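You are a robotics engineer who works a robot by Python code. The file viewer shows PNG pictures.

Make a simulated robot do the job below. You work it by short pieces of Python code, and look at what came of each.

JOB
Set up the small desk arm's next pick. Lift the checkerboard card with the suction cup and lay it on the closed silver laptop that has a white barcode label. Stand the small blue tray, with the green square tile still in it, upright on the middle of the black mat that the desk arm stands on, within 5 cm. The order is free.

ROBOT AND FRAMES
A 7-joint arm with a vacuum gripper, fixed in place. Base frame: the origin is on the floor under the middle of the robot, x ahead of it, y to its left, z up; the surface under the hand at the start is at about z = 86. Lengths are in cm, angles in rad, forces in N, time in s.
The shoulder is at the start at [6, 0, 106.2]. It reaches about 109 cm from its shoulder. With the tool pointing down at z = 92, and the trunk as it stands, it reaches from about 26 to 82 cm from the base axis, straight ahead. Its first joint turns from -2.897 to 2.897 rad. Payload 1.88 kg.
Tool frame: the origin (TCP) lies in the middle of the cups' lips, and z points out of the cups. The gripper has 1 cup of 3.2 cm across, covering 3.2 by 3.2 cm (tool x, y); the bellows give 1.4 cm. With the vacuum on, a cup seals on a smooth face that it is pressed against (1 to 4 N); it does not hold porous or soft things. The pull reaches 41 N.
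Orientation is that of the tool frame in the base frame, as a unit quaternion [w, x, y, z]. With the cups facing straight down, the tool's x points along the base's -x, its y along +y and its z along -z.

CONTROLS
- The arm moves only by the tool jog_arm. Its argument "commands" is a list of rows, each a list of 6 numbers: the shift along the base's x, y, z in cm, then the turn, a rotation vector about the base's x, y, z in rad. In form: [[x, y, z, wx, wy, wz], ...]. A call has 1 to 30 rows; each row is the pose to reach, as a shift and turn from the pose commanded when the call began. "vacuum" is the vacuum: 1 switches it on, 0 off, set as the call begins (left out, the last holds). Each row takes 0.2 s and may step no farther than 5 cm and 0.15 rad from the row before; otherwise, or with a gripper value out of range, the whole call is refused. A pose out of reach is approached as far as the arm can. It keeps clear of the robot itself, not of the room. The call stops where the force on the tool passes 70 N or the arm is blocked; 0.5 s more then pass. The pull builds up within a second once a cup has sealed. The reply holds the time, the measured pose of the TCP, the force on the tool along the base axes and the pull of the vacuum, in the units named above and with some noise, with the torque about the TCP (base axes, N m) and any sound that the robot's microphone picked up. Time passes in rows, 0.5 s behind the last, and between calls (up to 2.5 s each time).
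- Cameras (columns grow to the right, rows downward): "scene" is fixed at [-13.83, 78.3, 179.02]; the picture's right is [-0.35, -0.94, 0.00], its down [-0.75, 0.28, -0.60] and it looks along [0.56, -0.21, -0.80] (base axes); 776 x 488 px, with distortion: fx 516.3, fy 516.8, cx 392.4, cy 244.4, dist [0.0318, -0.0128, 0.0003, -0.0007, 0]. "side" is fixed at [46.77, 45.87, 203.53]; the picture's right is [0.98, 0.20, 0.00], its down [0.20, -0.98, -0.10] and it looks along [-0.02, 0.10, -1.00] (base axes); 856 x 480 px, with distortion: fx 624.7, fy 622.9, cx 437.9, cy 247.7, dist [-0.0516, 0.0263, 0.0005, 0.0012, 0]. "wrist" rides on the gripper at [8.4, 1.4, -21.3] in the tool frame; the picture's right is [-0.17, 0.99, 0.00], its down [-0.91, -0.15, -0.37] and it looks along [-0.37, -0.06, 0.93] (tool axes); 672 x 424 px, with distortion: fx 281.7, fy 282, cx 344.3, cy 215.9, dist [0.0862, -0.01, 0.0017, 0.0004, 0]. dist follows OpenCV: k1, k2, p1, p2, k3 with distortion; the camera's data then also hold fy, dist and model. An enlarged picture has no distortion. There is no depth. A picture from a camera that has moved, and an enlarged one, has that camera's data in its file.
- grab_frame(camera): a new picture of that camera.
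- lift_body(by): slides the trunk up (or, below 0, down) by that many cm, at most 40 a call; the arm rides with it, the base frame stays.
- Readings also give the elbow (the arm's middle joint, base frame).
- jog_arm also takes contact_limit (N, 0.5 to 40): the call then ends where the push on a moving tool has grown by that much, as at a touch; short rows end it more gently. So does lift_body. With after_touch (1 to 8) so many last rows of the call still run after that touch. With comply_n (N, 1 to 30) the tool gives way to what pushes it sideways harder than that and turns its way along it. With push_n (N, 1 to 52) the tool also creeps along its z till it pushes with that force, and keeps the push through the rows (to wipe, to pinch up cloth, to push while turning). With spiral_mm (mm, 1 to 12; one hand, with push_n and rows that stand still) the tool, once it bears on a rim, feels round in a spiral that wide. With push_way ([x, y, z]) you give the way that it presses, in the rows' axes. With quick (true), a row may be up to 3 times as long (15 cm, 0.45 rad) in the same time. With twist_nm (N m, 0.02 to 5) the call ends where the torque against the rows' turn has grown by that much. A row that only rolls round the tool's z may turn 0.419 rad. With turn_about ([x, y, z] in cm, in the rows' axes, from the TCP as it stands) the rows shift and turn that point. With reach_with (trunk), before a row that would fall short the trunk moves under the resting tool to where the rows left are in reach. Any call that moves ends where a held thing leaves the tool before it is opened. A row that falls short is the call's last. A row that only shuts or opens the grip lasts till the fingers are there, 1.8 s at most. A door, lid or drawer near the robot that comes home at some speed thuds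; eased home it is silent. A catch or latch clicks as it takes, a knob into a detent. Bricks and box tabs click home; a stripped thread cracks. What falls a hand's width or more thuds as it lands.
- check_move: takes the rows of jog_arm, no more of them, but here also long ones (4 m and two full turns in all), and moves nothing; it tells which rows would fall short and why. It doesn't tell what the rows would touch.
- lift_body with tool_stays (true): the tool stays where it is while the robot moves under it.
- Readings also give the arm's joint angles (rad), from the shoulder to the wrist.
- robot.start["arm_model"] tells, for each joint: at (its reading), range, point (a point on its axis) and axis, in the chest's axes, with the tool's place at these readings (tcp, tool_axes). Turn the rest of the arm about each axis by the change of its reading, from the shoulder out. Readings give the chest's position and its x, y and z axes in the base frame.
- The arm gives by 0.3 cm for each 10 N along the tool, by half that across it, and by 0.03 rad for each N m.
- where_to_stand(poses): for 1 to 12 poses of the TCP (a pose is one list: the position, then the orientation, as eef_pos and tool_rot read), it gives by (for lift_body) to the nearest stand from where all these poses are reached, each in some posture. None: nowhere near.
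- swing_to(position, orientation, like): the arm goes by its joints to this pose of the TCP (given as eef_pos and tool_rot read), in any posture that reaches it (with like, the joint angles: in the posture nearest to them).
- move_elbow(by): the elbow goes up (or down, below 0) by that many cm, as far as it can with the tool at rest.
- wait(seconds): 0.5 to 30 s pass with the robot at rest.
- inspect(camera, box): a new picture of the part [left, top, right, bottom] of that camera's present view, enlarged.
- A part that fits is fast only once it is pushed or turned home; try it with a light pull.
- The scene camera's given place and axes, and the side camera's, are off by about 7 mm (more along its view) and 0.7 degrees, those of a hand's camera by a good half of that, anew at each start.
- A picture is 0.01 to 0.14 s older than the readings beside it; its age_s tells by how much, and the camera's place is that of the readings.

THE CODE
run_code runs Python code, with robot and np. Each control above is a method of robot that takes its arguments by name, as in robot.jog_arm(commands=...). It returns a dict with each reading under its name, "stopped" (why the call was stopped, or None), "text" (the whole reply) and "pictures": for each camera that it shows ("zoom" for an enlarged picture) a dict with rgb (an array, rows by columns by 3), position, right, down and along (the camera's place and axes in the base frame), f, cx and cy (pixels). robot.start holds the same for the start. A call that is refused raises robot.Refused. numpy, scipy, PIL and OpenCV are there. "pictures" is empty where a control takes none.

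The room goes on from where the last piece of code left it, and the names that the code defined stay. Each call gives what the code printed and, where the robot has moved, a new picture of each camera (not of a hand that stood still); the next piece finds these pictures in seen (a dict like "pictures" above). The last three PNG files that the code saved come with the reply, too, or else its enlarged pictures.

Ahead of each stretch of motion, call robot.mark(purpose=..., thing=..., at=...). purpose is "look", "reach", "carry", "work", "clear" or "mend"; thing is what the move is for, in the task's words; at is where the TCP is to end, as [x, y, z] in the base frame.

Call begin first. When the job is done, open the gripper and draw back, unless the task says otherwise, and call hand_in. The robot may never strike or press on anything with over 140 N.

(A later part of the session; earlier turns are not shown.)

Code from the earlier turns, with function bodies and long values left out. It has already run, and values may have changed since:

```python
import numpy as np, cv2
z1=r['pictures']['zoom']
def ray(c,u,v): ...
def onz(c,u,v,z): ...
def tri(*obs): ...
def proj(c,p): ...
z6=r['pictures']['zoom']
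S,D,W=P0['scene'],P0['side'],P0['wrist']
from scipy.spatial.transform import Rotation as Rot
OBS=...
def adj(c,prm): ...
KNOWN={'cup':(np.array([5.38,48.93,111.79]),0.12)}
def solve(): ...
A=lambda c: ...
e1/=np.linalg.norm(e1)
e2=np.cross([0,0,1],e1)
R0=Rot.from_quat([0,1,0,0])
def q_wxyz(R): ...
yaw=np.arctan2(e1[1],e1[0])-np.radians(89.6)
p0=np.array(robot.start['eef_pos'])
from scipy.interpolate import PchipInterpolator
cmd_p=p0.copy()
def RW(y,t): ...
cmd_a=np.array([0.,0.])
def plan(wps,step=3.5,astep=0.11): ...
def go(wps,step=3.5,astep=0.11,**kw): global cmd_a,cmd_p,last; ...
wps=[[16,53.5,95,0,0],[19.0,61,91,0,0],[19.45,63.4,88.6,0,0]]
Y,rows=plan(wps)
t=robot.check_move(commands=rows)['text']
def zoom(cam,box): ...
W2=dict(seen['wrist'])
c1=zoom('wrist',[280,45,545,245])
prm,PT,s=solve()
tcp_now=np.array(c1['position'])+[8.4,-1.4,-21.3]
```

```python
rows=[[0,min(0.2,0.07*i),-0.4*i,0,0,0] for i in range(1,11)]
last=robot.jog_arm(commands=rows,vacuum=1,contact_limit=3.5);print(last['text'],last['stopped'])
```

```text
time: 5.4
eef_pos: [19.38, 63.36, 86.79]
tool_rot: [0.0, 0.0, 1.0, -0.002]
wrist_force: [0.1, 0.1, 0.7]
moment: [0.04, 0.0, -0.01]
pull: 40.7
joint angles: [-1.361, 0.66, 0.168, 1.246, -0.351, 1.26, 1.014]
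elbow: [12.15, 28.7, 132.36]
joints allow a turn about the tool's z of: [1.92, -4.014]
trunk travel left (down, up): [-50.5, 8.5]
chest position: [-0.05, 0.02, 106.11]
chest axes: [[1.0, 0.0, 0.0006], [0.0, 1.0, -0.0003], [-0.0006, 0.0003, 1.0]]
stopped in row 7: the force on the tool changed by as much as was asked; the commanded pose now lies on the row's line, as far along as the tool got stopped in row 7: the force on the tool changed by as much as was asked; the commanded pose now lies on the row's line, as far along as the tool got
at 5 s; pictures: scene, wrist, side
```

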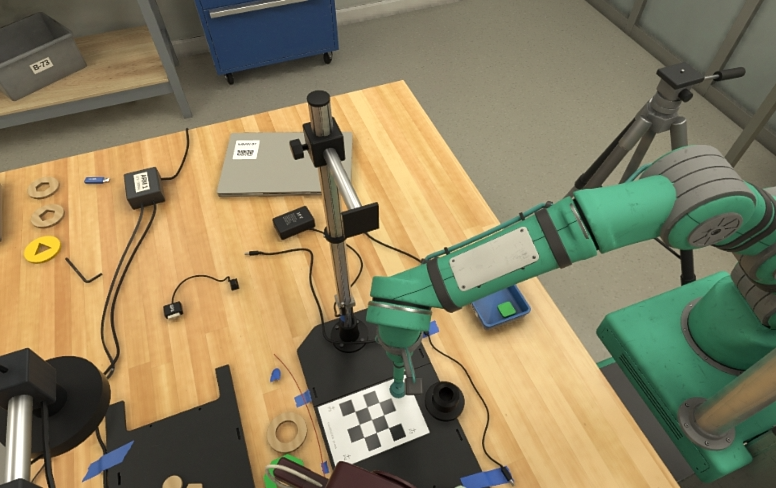

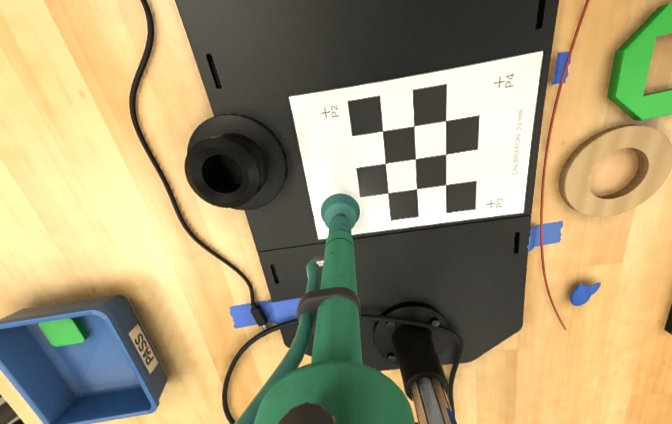

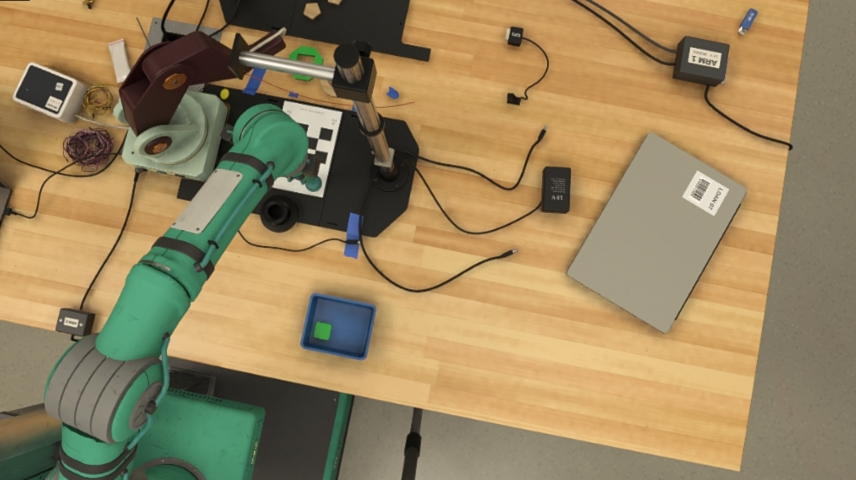

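```python
cmd_p=np.array(last['eef_pos'])
d1=zoom('wrist',[275,40,555,255])
print(d1['position'])
def tool_from_cam(c):
    Bt=np.array([W['right'],W['down'],W['along']]).T; Bt=R0.as_matrix().T@Bt
    Rm=np.array([c['right'],c['down'],c['along']]).T@Bt.T
    return np.array(c['position'])-Rm@[8.4,1.4,-21.3],Rm
print(tool_from_cam(d1))
def card_corners(c,thr=200):
    g=c['rgb'].min(axis=2); m=(g>thr).astype(np.uint8)
    cs,_=cv2.findContours(m,cv2.RETR_EXTERNAL,cv2.CHAIN_APPROX_NONE); k=cv2.convexHull(max(cs,key=cv2.contourArea))
    return cv2.approxPolyDP(k,12,True)[:,0]
cc=card_corners(d1);print(cc)
for z in (86.33,86.7): print([onz(A(d1),*p,z).round(2) for p in cc])
card_off=np.array([PT[k]-[19.4,63.36,PT[k][2]] for k in ('c1','c2','c4','c3')]);print(card_off)
zl=87.4
LA,LB,LC,LD=[onz(A(z6),u,v,zl) for u,v in ((404,43),(602,158),(440,447),(238,326))];print(LD)
th=np.radians(27.5)
goal=LD+3.7*e1+3.9*e2+[0,0,1.1];print(goal)
hover=goal+[-0.6,-0.6,3.0]
wps=[[19.4,63.0,91.0,0,0],[20.2,57,93.3,0,0],[24,46,95,-0.15,0],[35,41,96.5,-0.75,0],[52,44,96.5,-1.6,0.12],[66,52.5,94,yaw,0.38],list(hover)+[yaw,th]]
Y,rows=plan(wps,4.2,0.135);print(len(rows))
for y in Y:
    C=RW(*y[3:]).apply(card_off)+y[:3]
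    print(y.round(2),'post gap',round(-cv2.pointPolygonTest(C[:,:2].astype(np.float32),(33.1,68.4),True),1),'minz',C[:,2].min().round(1))
print(robot.check_move(commands=rows)['text'] if len(rows)<=30 else 'long')
```

```text
[ 11.04  64.88 108.21]
(array([19.48130073, 63.49677426, 86.92524171]), array([[-1.00004304e+00, -1.16736000e-03,  1.84530000e-03],
       [-1.34718000e-03,  9.99888450e-01,  2.48910000e-04],
       [-1.79244000e-03,  1.95270000e-04, -9.99978470e-01]]))
[[580  29]
 [552 336]
 [149 390]
 [ 92 107]]
[array([10.23, 78.47, 86.33]), array([21.7 , 78.45, 86.33]), array([21.67, 61.28, 86.33]), array([10.18, 61.32, 86.33])]
[array([10.24, 78.25, 86.7 ]), array([21.52, 78.23, 86.7 ]), array([21.49, 61.34, 86.7 ]), array([10.19, 61.38, 86.7 ])]
[[ 2.30236316 -2.10721395  0.        ]
 [-9.13273382 -2.04996888  0.        ]
 [-9.05117895 14.97929472  0.        ]
 [ 2.36712706 14.95017318  0.        ]]
[69.31095386 55.96378532 87.4       ]
[74.11764854 58.37120847 88.5       ]
25
[19.38 63.33 88.16  0.    0.  ] post gap 11.4 minz 88.2
[19.4  63.03 90.87  0.    0.  ] post gap 11.4 minz 90.9
[19.81 59.57 92.71  0.    0.  ] post gap 10.9 minz 92.7
[20.48 55.61 93.59 -0.    0.  ] post gap 10.2 minz 93.6
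[ 2.147e+01  5.168e+01  9.419e+01 -4.000e-02  0.000e+00] post gap 8.9 minz 94.2
[22.86 47.85 94.69 -0.1   0.  ] post gap 8.7 minz 94.7
[25.26 44.83 95.3  -0.21  0.  ] post gap 9.7 minz 95.3
[27.71 43.16 95.78 -0.34  0.  ] post gap 10.6 minz 95.8
[30.03 42.05 96.14 -0.47  0.  ] post gap 9.9 minz 96.1
[32.36 41.32 96.39 -0.61  0.  ] post gap 9.6 minz 96.4
[34.77 41.   96.5  -0.74  0.  ] post gap 11.4 minz 96.5
[37.2  41.07 96.5  -0.87  0.  ] post gap 14.5 minz 96.5
[ 3.950e+01  4.128e+01  9.650e+01 -1.000e+00  1.000e-02] post gap 17.2 minz 96.5
[ 4.179e+01  4.162e+01  9.650e+01 -1.130e+00  3.000e-02] post gap 18.8 minz 96.4
[ 4.417e+01  4.207e+01  9.650e+01 -1.260e+00  4.000e-02] post gap 19.3 minz 96.4
[ 4.676e+01  4.266e+01  9.650e+01 -1.390e+00  7.000e-02] post gap 19.8 minz 96.3
[49.75 43.41 96.5  -1.52  0.1 ] post gap 21.4 minz 96.2
[53.47 44.5  96.45 -1.65  0.14] post gap 24.0 minz 96.1
[57.07 46.41 95.99 -1.76  0.2 ] post gap 26.8 minz 95.5
[60.44 48.64 95.32 -1.84  0.27] post gap 29.7 minz 94.7
[63.74 50.96 94.55 -1.9   0.34] post gap 32.5 minz 93.8
[67.07 53.21 93.72 -1.91  0.4 ] post gap 35.0 minz 92.8
[70.34 55.47 92.69 -1.91  0.44] post gap 37.3 minz 91.7
[72.47 57.   91.91 -1.91  0.47] post gap 38.8 minz 90.9
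[73.52 57.77 91.5  -1.91  0.48] post gap 39.6 minz 90.4
every row is in reach
at 5 s; pictures: scene, wrist, side, 037_zoom.png
```

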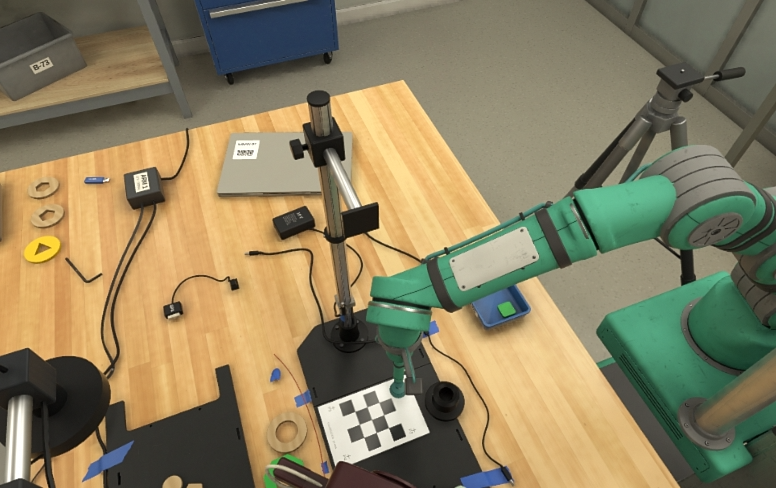

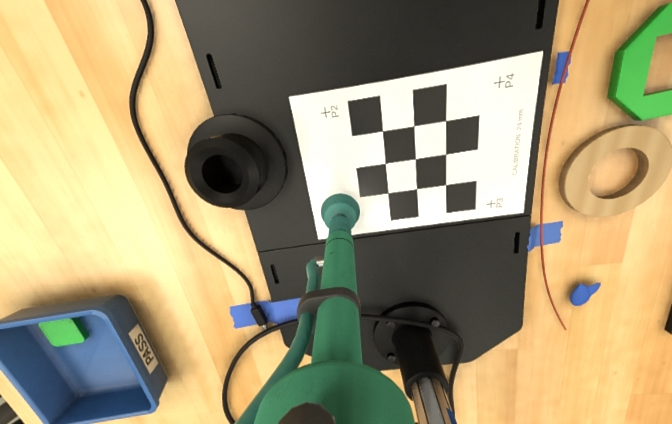

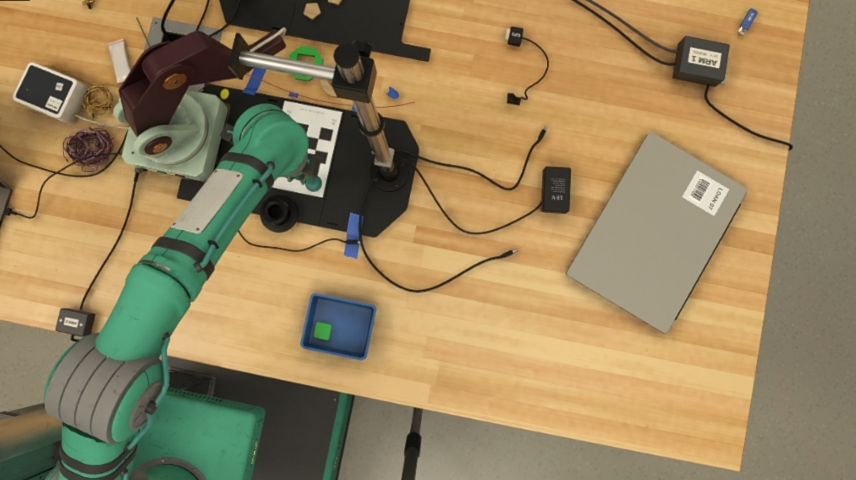

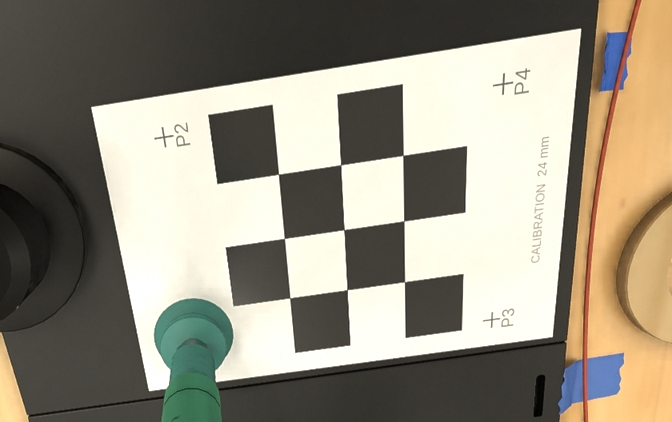

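```python
np.set_printoptions(suppress=True)
robot.mark(purpose='carry',thing='checkerboard card',at=[float(v) for v in goal.round(1)])
go([[19.4,63.2,90.0,0,0],[19.5,62.0,92.6,0,0]],step=2.5)
d2=zoom('wrist',[275,40,555,255]);print(card_corners(d2))
```

```text
time: 6.9
eef_pos: [19.71, 61.97, 92.61]
tool_rot: [0.0, 0.0, 1.0, -0.002]
wrist_force: [-0.3, 0.7, -0.2]
moment: [-0.05, -0.03, 0.0]
pull: 41.1
joint angles: [-1.354, 0.583, 0.136, 1.267, -0.387, 1.367, 0.969]
elbow: [11.69, 26.28, 135.17]
joints allow a turn about the tool's z of: [1.92, -3.84]
trunk travel left (down, up): [-50.5, 8.5]
chest position: [-0.05, 0.02, 106.12]
chest axes: [[1.0, 0.0, 0.0006], [0.0, 1.0, -0.0004], [-0.0006, 0.0004, 1.0]]
[[580  29]
 [552 336]
 [149 390]
 [ 92 107]]
at 7 s; pictures: scene, wrist, side, 041_zoom.png
```

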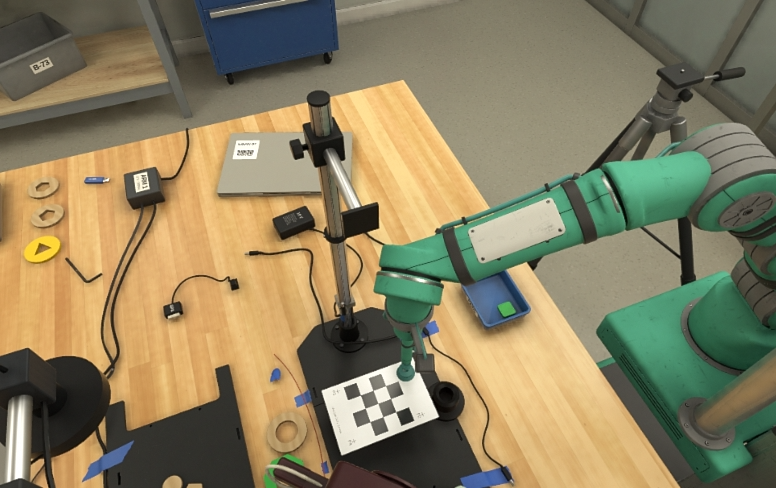

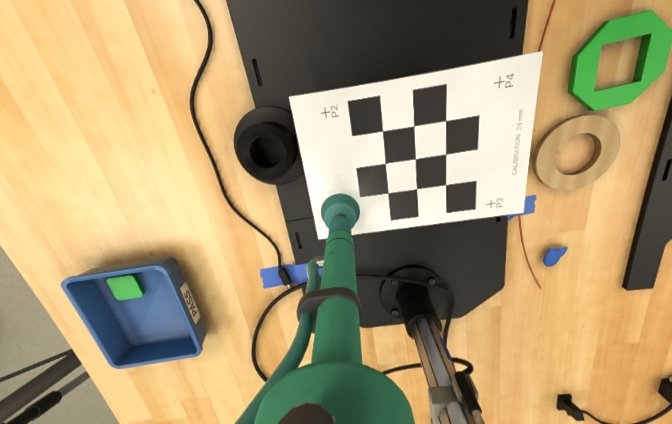

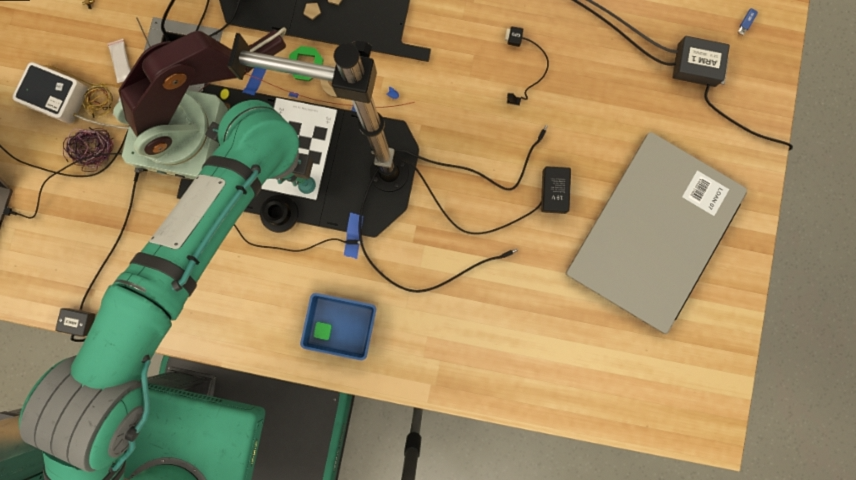

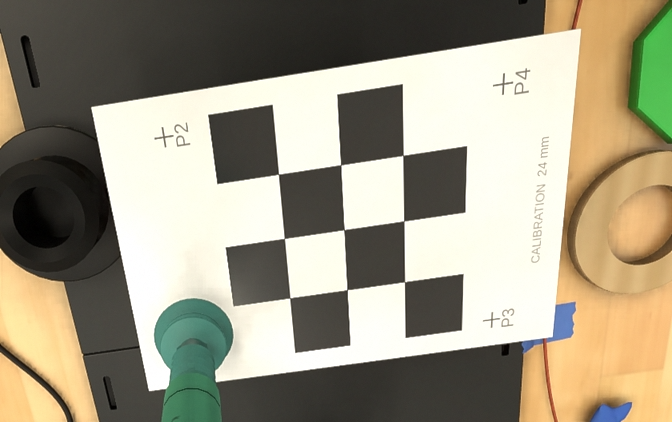

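```python
W3=dict(seen['wrist']);W3['cam']='wrist'
t1=zoom('wrist',[45,245,220,380])
wps=[[20.4,56,93.6,-0.02,0],[24.5,46,95,-0.2,0],[35,41.5,96.5,-0.75,0],[52,44,96.5,-1.55,0.12],[66,52.5,94,yaw,0.38],list(hover)+[yaw,th]]
Y,rows=plan(wps,4.0,0.125);print(len(rows))
gap=min(-cv2.pointPolygonTest((RW(*y[3:]).apply(card_off)+y[:3])[:,:2].astype(np.float32),(33.1,68.4),True) for y in Y);print(gap)
t=robot.check_move(commands=rows)['text'];print(t)
if 'every row' in t and gap>6: go(wps,4.0,0.125)
```

```text
24
8.116697362504393
every row is in reach
time: 12.4
eef_pos: [73.54, 57.61, 91.71]
tool_rot: [-0.134, 0.794, 0.561, 0.195]
wrist_force: [0.5, 0.3, 0.8]
moment: [0.01, 0.02, 0.04]
pull: 40.4
joint angles: [-0.614, 1.241, -0.066, 0.44, -0.087, 1.347, 2.073]
elbow: [37.51, 22.2, 116.6]
joints allow a turn about the tool's z of: [0.873, -5.061]
trunk travel left (down, up): [-50.5, 8.5]
chest position: [-0.1, -0.09, 106.07]
chest axes: [[1.0, 0.0, 0.0008], [0.0, 1.0, 0.0006], [-0.0008, -0.0006, 1.0]]
at 12 s; pictures: scene, wrist, side, 043_zoom.png
```

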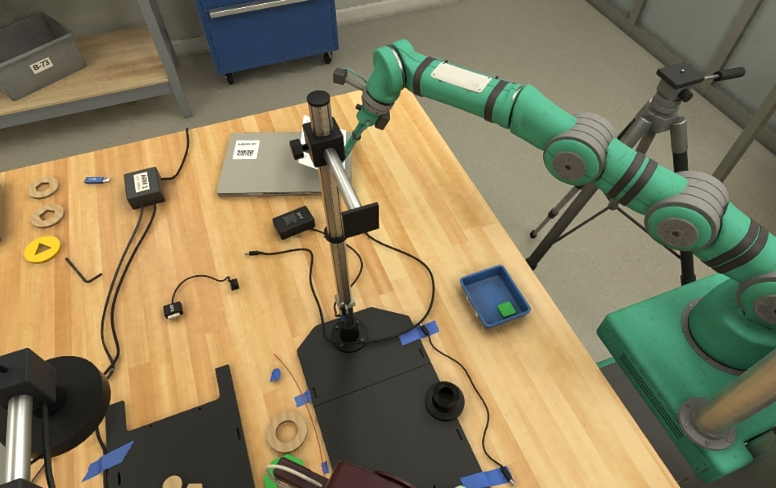

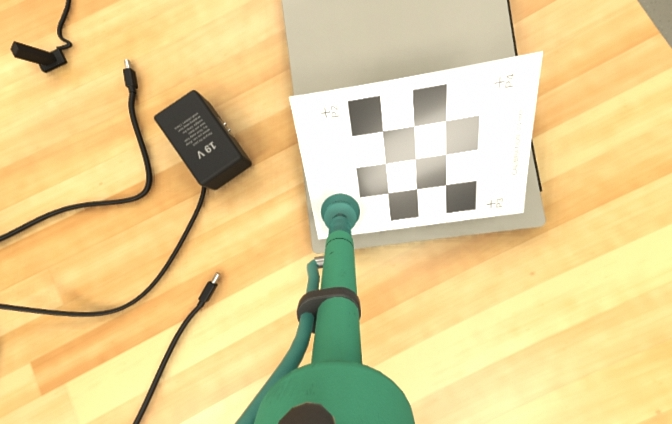

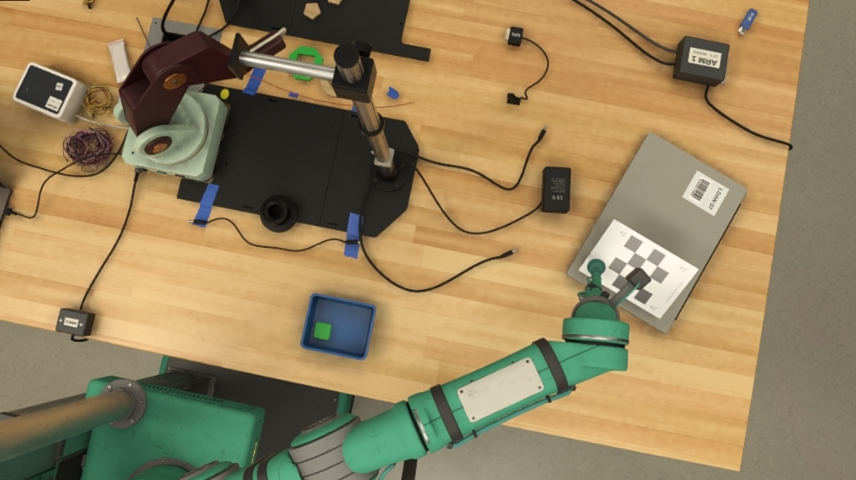

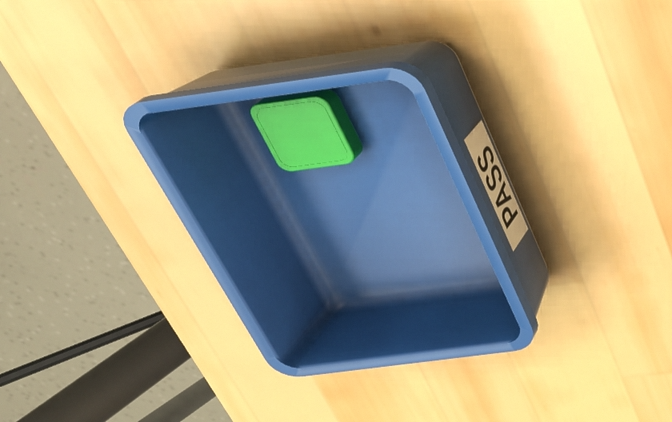

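```python
f1=zoom('wrist',[270,30,570,280])
f2=zoom('side',[550,205,720,345])
f3=zoom('scene',[270,100,390,205])
print(tool_from_cam(f1))
```

```text
(array([73.6079816 , 57.43314608, 91.81438163]), array([[ 0.2927457 ,  0.9428886 ,  0.15807932],
       [ 0.8383386 , -0.33253368,  0.43190813],
       [ 0.45976618,  0.00588932, -0.88804401]]))
at 12 s; pictures: 047_zoom.png, 048_zoom.png, 049_zoom.png
```

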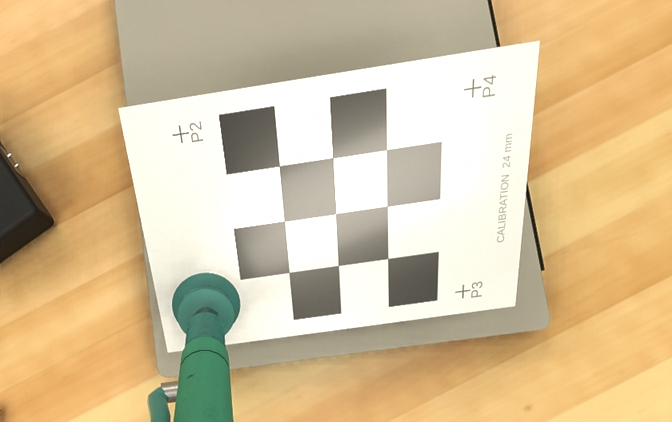

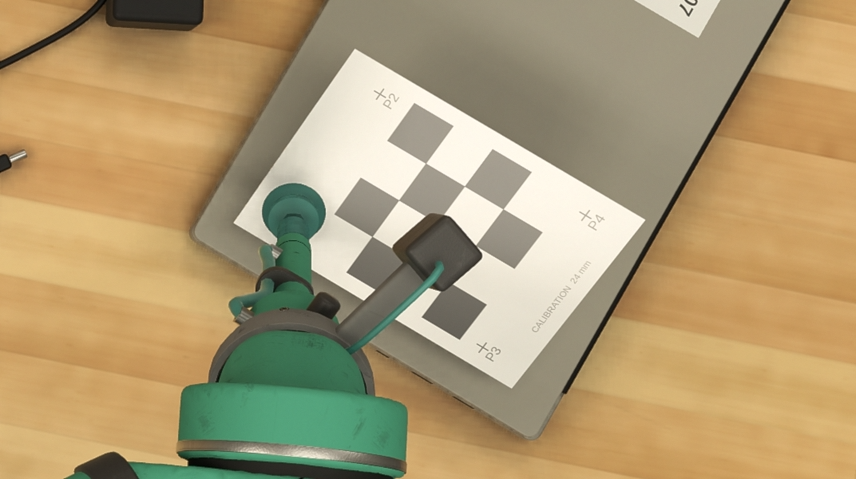

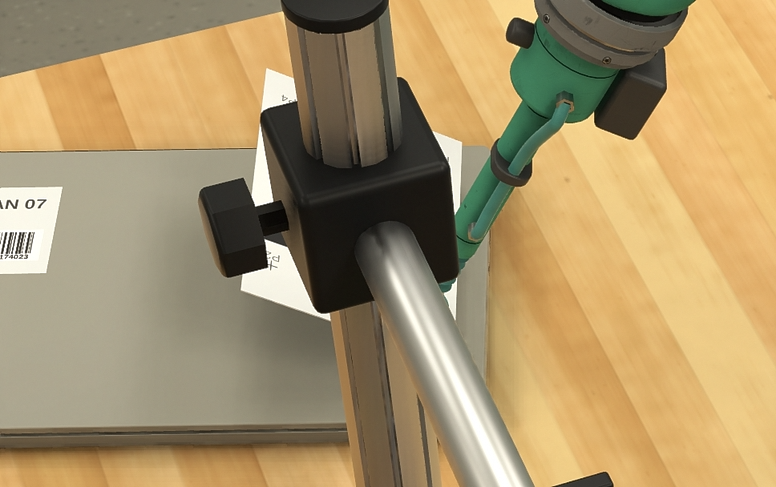

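```python
OBS['cup2']=[(f2,294,212),(f1,206,305)];KNOWN['cup2']=(np.array([73.57,57.52,91.76]),0.15)
OBS['h1']=[(f2,234,221),(f1,167,353)]
OBS['h2']=[(f2,354,49),(f1,119,108),(f3,241,290)]
OBS['h3']=[(f2,512,388),(f1,515,306),(f3,462,141)]
OBS['h4']=[(f2,646,220),(f1,540,41),(f3,266,68)]
OBS['lapC'].append((f1,551,329))
OBS['lapD']=[(f2,190,236),(f1,159,378)]
KNOWN['cc']=(np.array([16,70,86.7]),np.array([5,5,0.15]))
prm,PT,s=solve();print(s.cost,prm.reshape(3,6).round(3))
for n in ('h1','h2','h3','h4','lapA','lapB','lapC','lapD','cup2','cc','tile','tabcorner'): 
    d=PT[n]-PT['lapD'];print(n,PT[n].round(2),round(d@e1,2),round(d@e2,2))
for dd in ((0.4,0.8),(0.4,0.4),(0.7,1.2)):
  for deg in (25,26,27,27.5,28.5):
    g=cmd_p+dd[0]*e1+dd[1]*e2+[0,0,-3.6]
    print(dd,deg,robot.check_move(commands=[list(g-cmd_p)+list(e1*(np.radians(deg)-th))])['text'][:90])
```

```text
19.956644863435077 [[ 0.178  0.578 -0.001 -0.005  0.001  0.004]
 [ 0.192  0.655  0.071  0.008  0.013  0.009]
 [ 0.116  0.075 -0.489 -0.001  0.011 -0.014]]
h1 [70.82 56.5  90.82] 1.14 1.27
h2 [74.27 66.07 95.84] 1.13 11.44
h3 [86.88 50.77 90.68] 18.19 1.35
h4 [90.36 60.31 95.86] 18.22 11.51
lapA [80.13 85.83 87.36] -0.08 32.02
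lapB [100.65  78.48  87.41] 21.71 32.09
lapC [89.68 48.27 87.36] 21.68 -0.04
lapD [69.31 55.69 87.34] 0.0 0.0
cup2 [73.65 57.6  91.76] 3.43 3.27
cc [16.02 69.88 86.55] -54.94 -4.8
tile [27.02 36.42 86.76] -33.21 -32.51
tabcorner [108.22  26.12  85.89] 46.65 -14.56
(0.4, 0.8) 25 would fall short: row 1 (row 1: the arm is stretched; short by 2.0 cm and 0.017 rad; no cl
(0.4, 0.8) 26 would fall short: row 1 (row 1: the arm is stretched; short by 1.3 cm and 0.017 rad; the l
(0.4, 0.8) 27 every row is in reach
(0.4, 0.8) 27.5 every row is in reach
(0.4, 0.8) 28.5 every row is in reach
(0.4, 0.4) 25 would fall short: row 1 (row 1: the arm is stretched; short by 1.2 cm and 0.017 rad; the l
(0.4, 0.4) 26 every row is in reach
(0.4, 0.4) 27 every row is in reach
(0.4, 0.4) 27.5 every row is in reach
(0.4, 0.4) 28.5 every row is in reach
(0.7, 1.2) 25 would fall short: row 1 (row 1: the arm is stretched; short by 2.6 cm and 0.035 rad; no cl
(0.7, 1.2) 26 would fall short: row 1 (row 1: the arm is stretched; short by 2.0 cm and 0.017 rad; no cl
(0.7, 1.2) 27 would fall short: row 1 (row 1: the arm is stretched; short by 1.1 cm and 0.0 rad; the las
(0.7, 1.2) 27.5 would fall short: row 1 (row 1: the arm is stretched; short by 0.9 cm and 0.0 rad; the las
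(0.7, 1.2) 28.5 every row is in reach
at 12 s; pictures: scene, wrist, side
```

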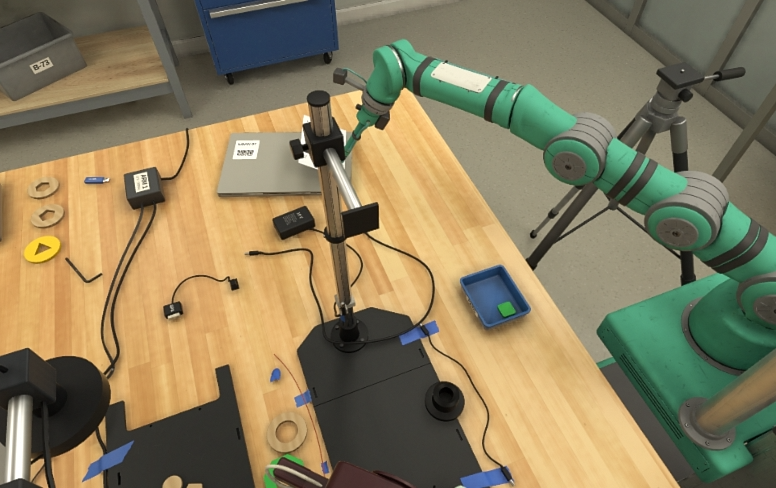

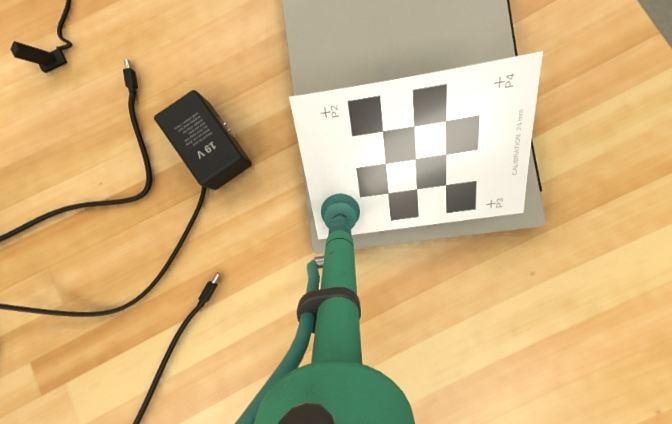

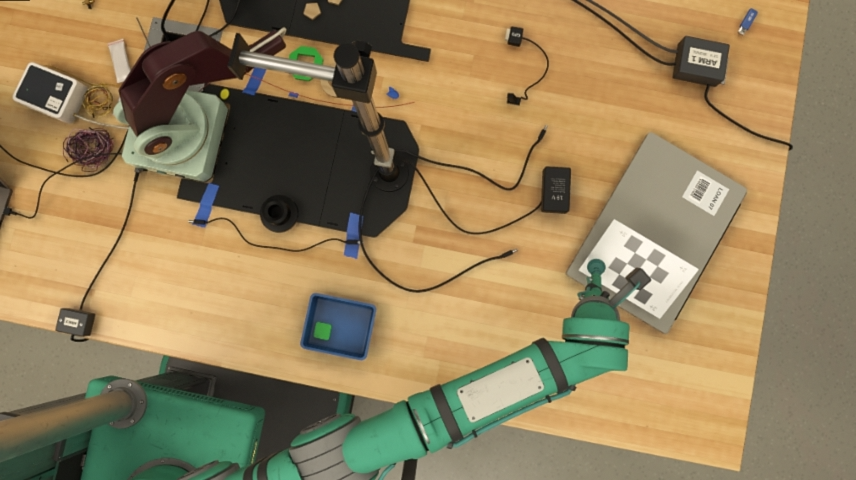

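```python
dth=np.radians(26)-th
dz=[0.5,1.0,1.5,2.0,2.5,2.85,3.1,3.3,3.5,3.7,3.9,4.1]
rows=[]
for i,z in enumerate(dz):
    f=min(1,(i+1)/5); rows.append([float(a) for a in list(f*(0.1*e1+0.4*e2)+[0,0,-z])+list(e1*dth*f)])
t=robot.check_move(commands=rows)['text'];print(t)
if 'every row' in t:
    last=robot.jog_arm(commands=rows,contact_limit=2.5);print(last['text'])
    cmd_p=np.array(last['eef_pos']);cmd_a=np.array([yaw,np.radians(26)])
    g1=zoom('wrist',[270,30,570,280])
```

```text
every row is in reach
time: 14.5
eef_pos: [73.7, 57.99, 88.75]
tool_rot: [-0.129, 0.796, 0.562, 0.185]
wrist_force: [0.2, -1.0, -1.5]
moment: [0.03, 0.0, -0.01]
pull: 40.7
joint angles: [-0.623, 1.396, -0.129, 0.291, -0.143, 1.438, 2.073]
elbow: [38.21, 23.16, 111.54]
joints allow a turn about the tool's z of: [0.873, -5.061]
trunk travel left (down, up): [-50.5, 8.5]
chest position: [-0.09, -0.08, 106.04]
chest axes: [[1.0, 0.0, 0.0007], [0.0, 1.0, 0.0004], [-0.0007, -0.0004, 1.0]]
stopped in row 8: the force on the tool changed by as much as was asked; the commanded pose now lies on the row's line, as far along as the tool got
at 14 s; pictures: scene, wrist, side, 068_zoom.png
```

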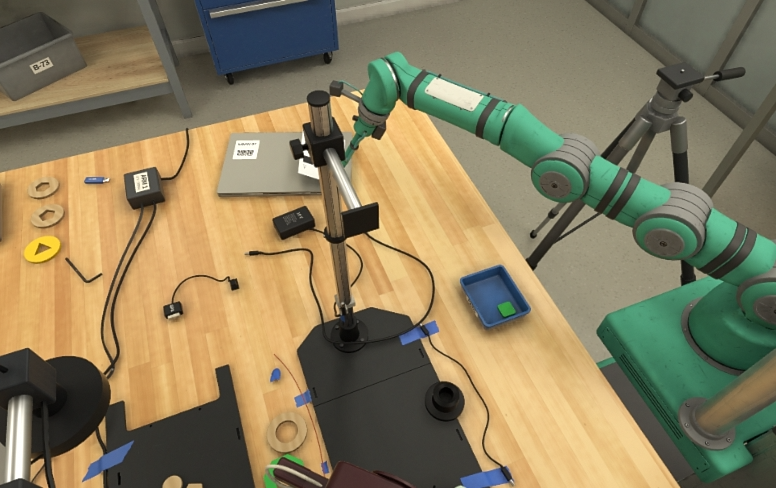

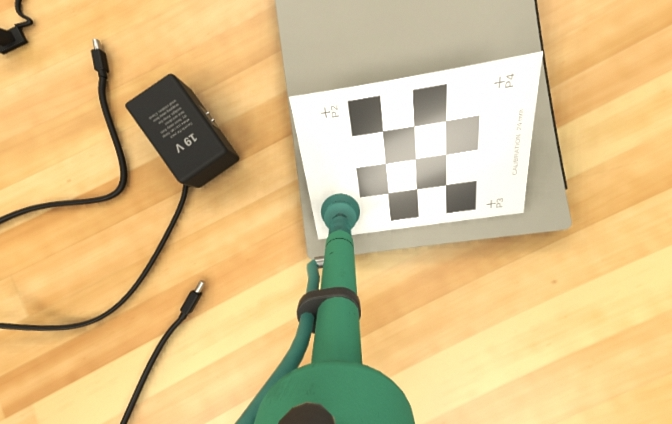

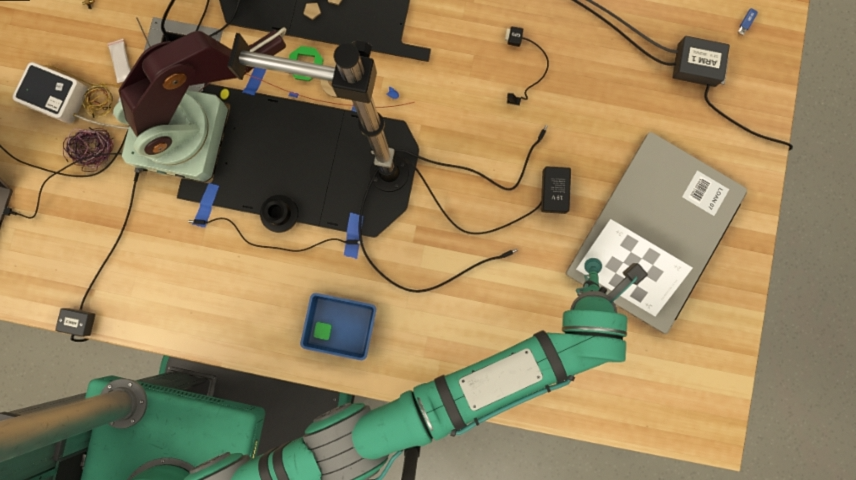

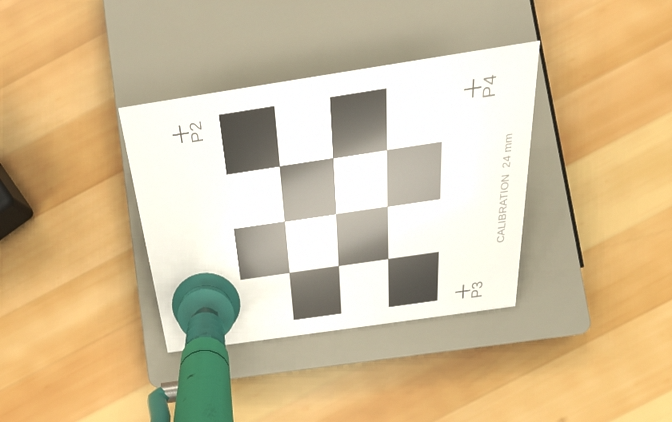

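```python
robot.mark(purpose='clear',thing='checkerboard card',at=[70.5,55,94])
last=robot.jog_arm(commands=[[0,0,0,0,0,0]],vacuum=0);print(last['text'])
g2=zoom('side',[550,205,720,345])
t2=zoom('side',[290,285,390,367])
t3=zoom('scene',[445,255,545,335])
```

```text
time: 15.4
eef_pos: [73.86, 58.11, 88.41]
tool_rot: [-0.13, 0.795, 0.563, 0.184]
wrist_force: [0.4, -0.1, 0.3]
mean force: [-0.1, 0.08, -0.17]
moment: [-0.01, -0.03, 0.0]
pull: 0.1
joint angles: [-0.621, 1.393, -0.126, 0.291, -0.143, 1.436, 2.073]
elbow: [38.21, 23.16, 111.54]
joints allow a turn about the tool's z of: [0.873, -5.061]
trunk travel left (down, up): [-50.5, 8.5]
chest position: [0.25, 0.08, 106.15]
chest axes: [[1.0, 0.0, -0.001], [0.0, 1.0, -0.0013], [0.001, 0.0013, 1.0]]
at 15 s; pictures: scene, wrist, side, 071_zoom.png, 072_zoom.png, 073_zoom.png
```

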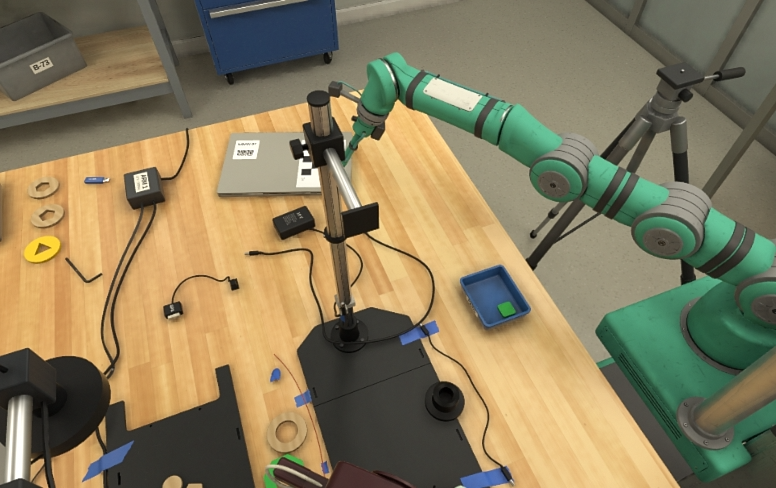

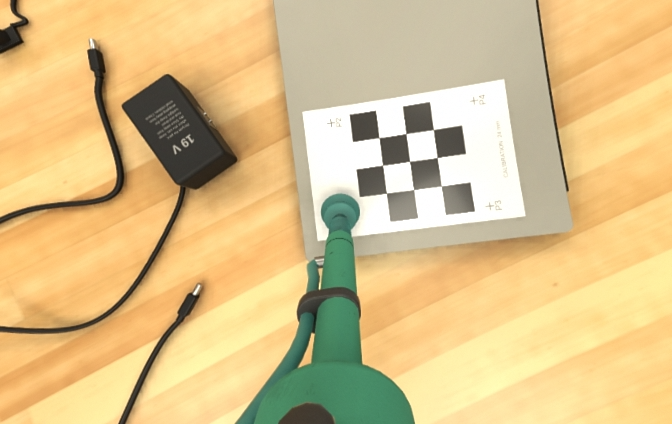

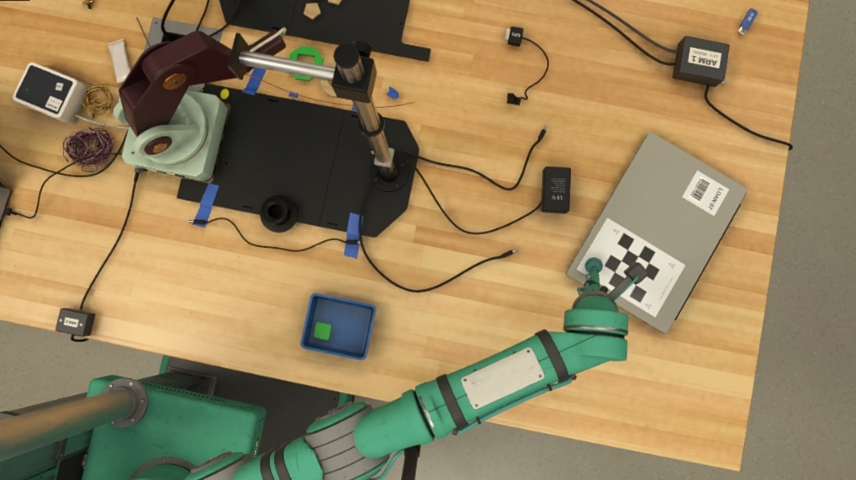

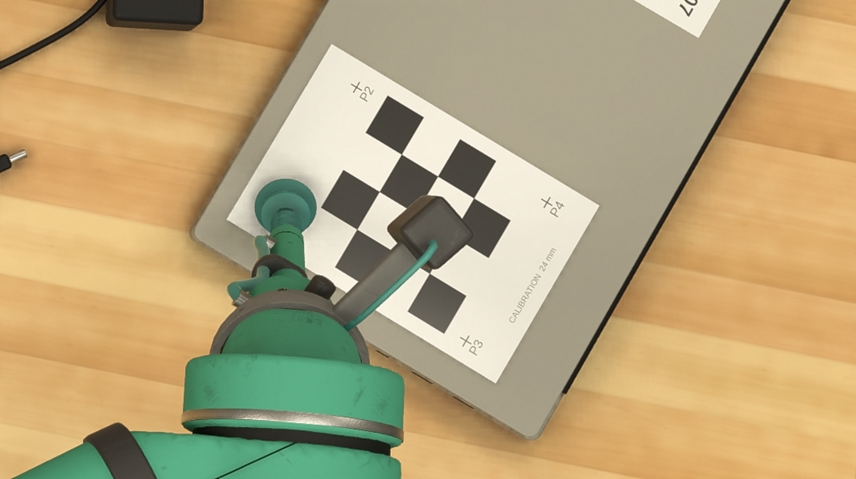

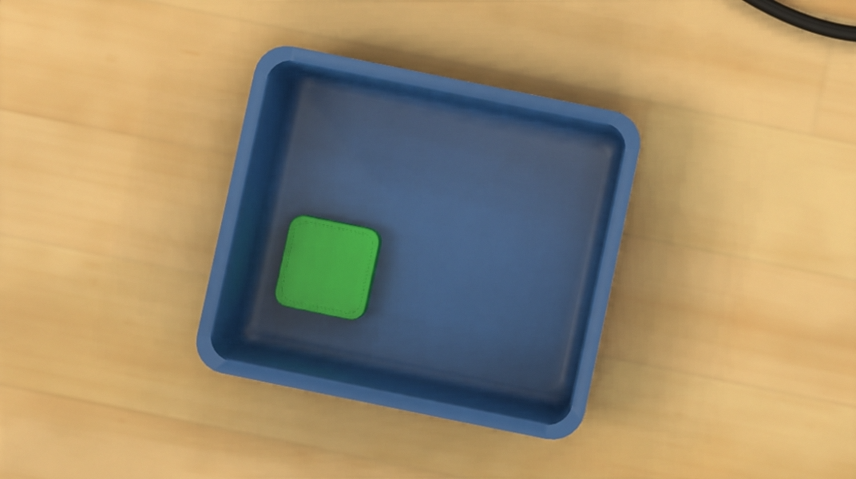

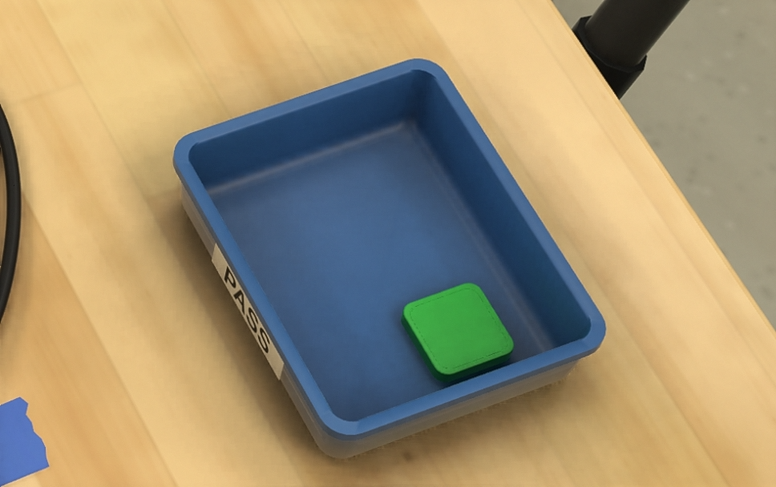

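```python
T={'pp':[(t2,630,122),(t3,184,148),(t1,526,341)],'mp':[(t2,272,56),(t3,343,426),(t1,403,77)],'mm':[(t2,207,361),(t3,597,337),(t1,133,113)],'pm':[(t2,567,429),(t3,428,66),(t1,286,367)],
'tile':[(t2,328,267),(t3,458,329),(t1,302,133)],'tile pp':[(t2,377,233),(t3,406,307),(t1,351,161)],'tile pm':[(t2,360,317),(t3,474,284),(t1,285,169)]}
TP={}
for k,v in T.items():
    p,e=tri(*[(A(c),u,w) for c,u,w in v]);TP[k]=p;print(k,p,e)
tc=np.mean([TP[k] for k in ('pp','mp','mm','pm')],axis=0);print(tc)
zc=86.5
for n,uv in {'mat -x-y':(177,342),'seam +y':(497,174),'m2':(613,366),'m3':(638,250)}.items(): print(n,onz(A(z1),*uv,zc).round(1))
```

```text
pp [35.76 42.85 88.97] [0.07, 0.17, 0.09]
mp [24.27 42.71 88.93] [0.02, 0.07, 0.06]
mm [24.33 33.09 88.61] [0.14, 0.11, 0.13]
pm [35.86 33.2  88.72] [0.09, 0.06, 0.15]
tile [27.06 36.47 86.77] [0.03, 0.04, 0.07]
tile pp [28.39 37.81 86.92] [0.02, 0.08, 0.09]
tile pm [28.43 35.13 86.76] [0.06, 0.07, 0.13]
[30.055  37.9625 88.8075]
mat -x-y [-5.9 55.5 86.5]
seam +y [22.1 78.8 86.5]
m2 [37.7 61.7 86.5]
m3 [37.8 73.9 86.5]
at 15 s; pictures: none, as the robot has not moved
```

```python
w_a=[[70.5,54.5,94,yaw,np.radians(23)]]
t=robot.check_move(commands=plan(w_a,4)[1])['text'];print(t)
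assert 'every row' in t
go(w_a,4)
w_b=[[52,45,98.5,-1.55,0.12],[35,39.2,96.5,-1.22,0],[31.6,38.45,93,-1.2,0],[31.4,38.4,90.2,-1.2,0]]
t=robot.check_move(commands=plan(w_b,4.2)[1])['text'];print(t)
assert 'every row' in t and last['stopped'] is None
robot.mark(purpose='reach',thing='small blue tray',at=[31.4,38.4,86.3])
go(w_b,4.2)
h1=zoom('wrist',[240,120,440,290])
```

```text
every row is in reach
time: 17.2
eef_pos: [70.62, 54.62, 93.84]
tool_rot: [-0.113, 0.8, 0.566, 0.164]
wrist_force: [1.2, 0.2, -0.3]
moment: [0.03, -0.03, -0.01]
pull: 0.1
joint angles: [-0.621, 1.026, -0.012, 0.693, -0.117, 1.307, 2.093]
elbow: [35.17, 21.0, 123.45]
joints allow a turn about the tool's z of: [0.873, -5.061]
trunk travel left (down, up): [-50.5, 8.5]
chest position: [0.24, 0.06, 106.18]
chest axes: [[1.0, 0.0, -0.0009], [0.0, 1.0, -0.0013], [0.0009, 0.0013, 1.0]]
every row is in reach
time: 21.0
eef_pos: [31.51, 38.33, 89.93]
tool_rot: [-0.002, 0.565, 0.825, -0.001]
wrist_force: [-0.4, -0.2, -0.2]
moment: [-0.03, 0.0, -0.01]
pull: 0.1
joint angles: [-0.981, 0.094, 0.354, 1.813, -0.269, 1.028, 1.902]
elbow: [13.63, 11.84, 142.37]
joints allow a turn about the tool's z of: [1.047, -4.887]
trunk travel left (down, up): [-50.5, 8.5]
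chest position: [-0.04, 0.1, 106.1]
chest axes: [[1.0, 0.0, -0.0001], [0.0, 1.0, -0.001], [0.0001, 0.001, 1.0]]
at 21 s; pictures: scene, wrist, side, 079_zoom.png
```

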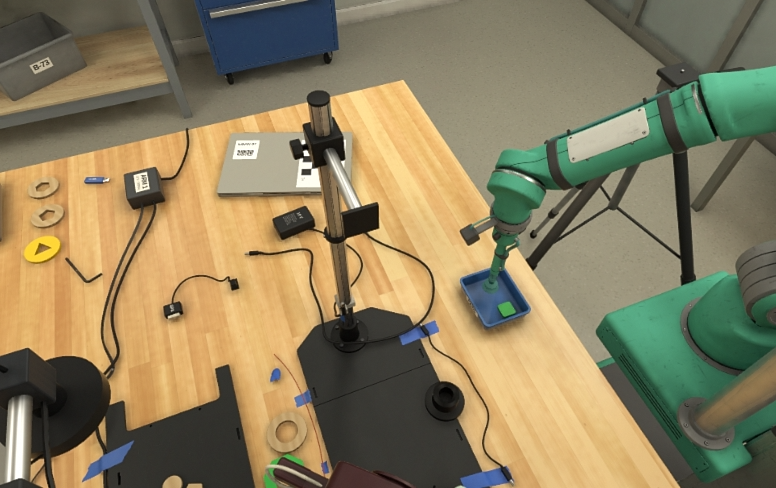

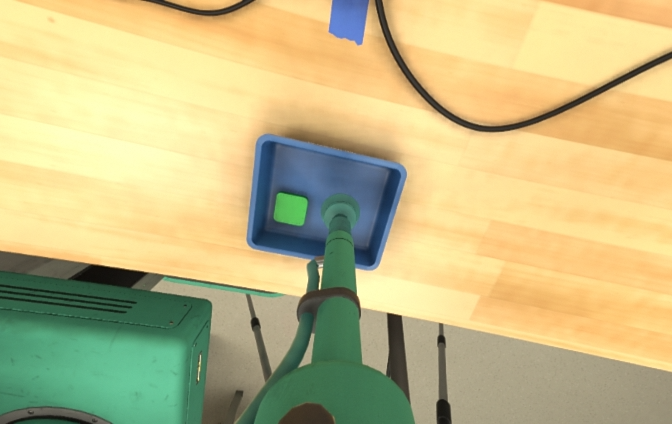

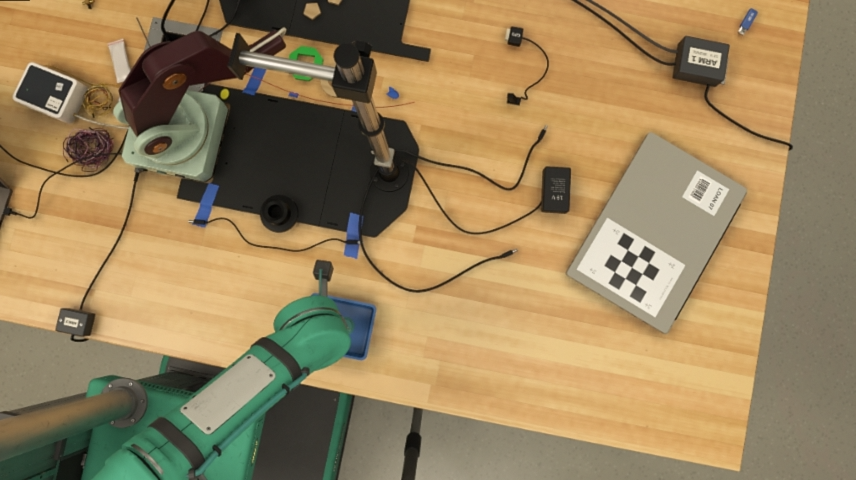

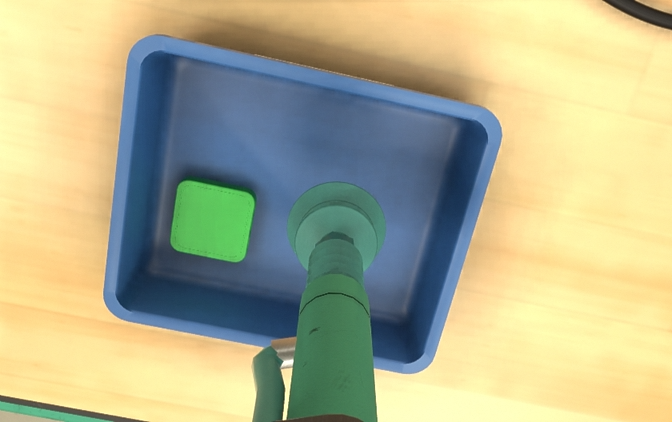

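```python
tp=onz(A(h1),255,196,86.9);print('tile corner',tp,np.linalg.norm(tp[:2]-[31.45,38.35]))
assert np.linalg.norm(tp[:2]-[31.45,38.35])>2.3
dz=[.5,1,1.5,2,2.5,2.9,3.25,3.55,3.85,4.15,4.45,4.75,5.0]
last=robot.jog_arm(commands=[[0,0,-z,0,0,0] for z in dz],vacuum=1,contact_limit=3.5);print(last['text'])
cmd_p=np.array(last['eef_pos'])
```

```text
tile corner [28.46676933 38.01364559 86.9       ] 3.0021324976768495
time: 23.7
eef_pos: [31.48, 38.35, 86.33]
tool_rot: [-0.002, 0.565, 0.825, -0.001]
wrist_force: [-0.2, -0.5, 0.6]
moment: [0.06, 0.0, -0.03]
pull: 40.8
joint angles: [-0.983, 0.131, 0.4, 1.815, -0.241, 0.932, 1.934]
elbow: [14.74, 13.31, 140.66]
joints allow a turn about the tool's z of: [1.047, -4.887]
trunk travel left (down, up): [-50.5, 8.5]
chest position: [-0.04, 0.02, 106.05]
chest axes: [[1.0, 0.0, 0.0006], [0.0, 1.0, -0.0003], [-0.0006, 0.0003, 1.0]]
stopped in row 11: the force on the tool changed by as much as was asked; the commanded pose now lies on the row's line, as far along as the tool got
at 24 s; pictures: scene, wrist, side
```

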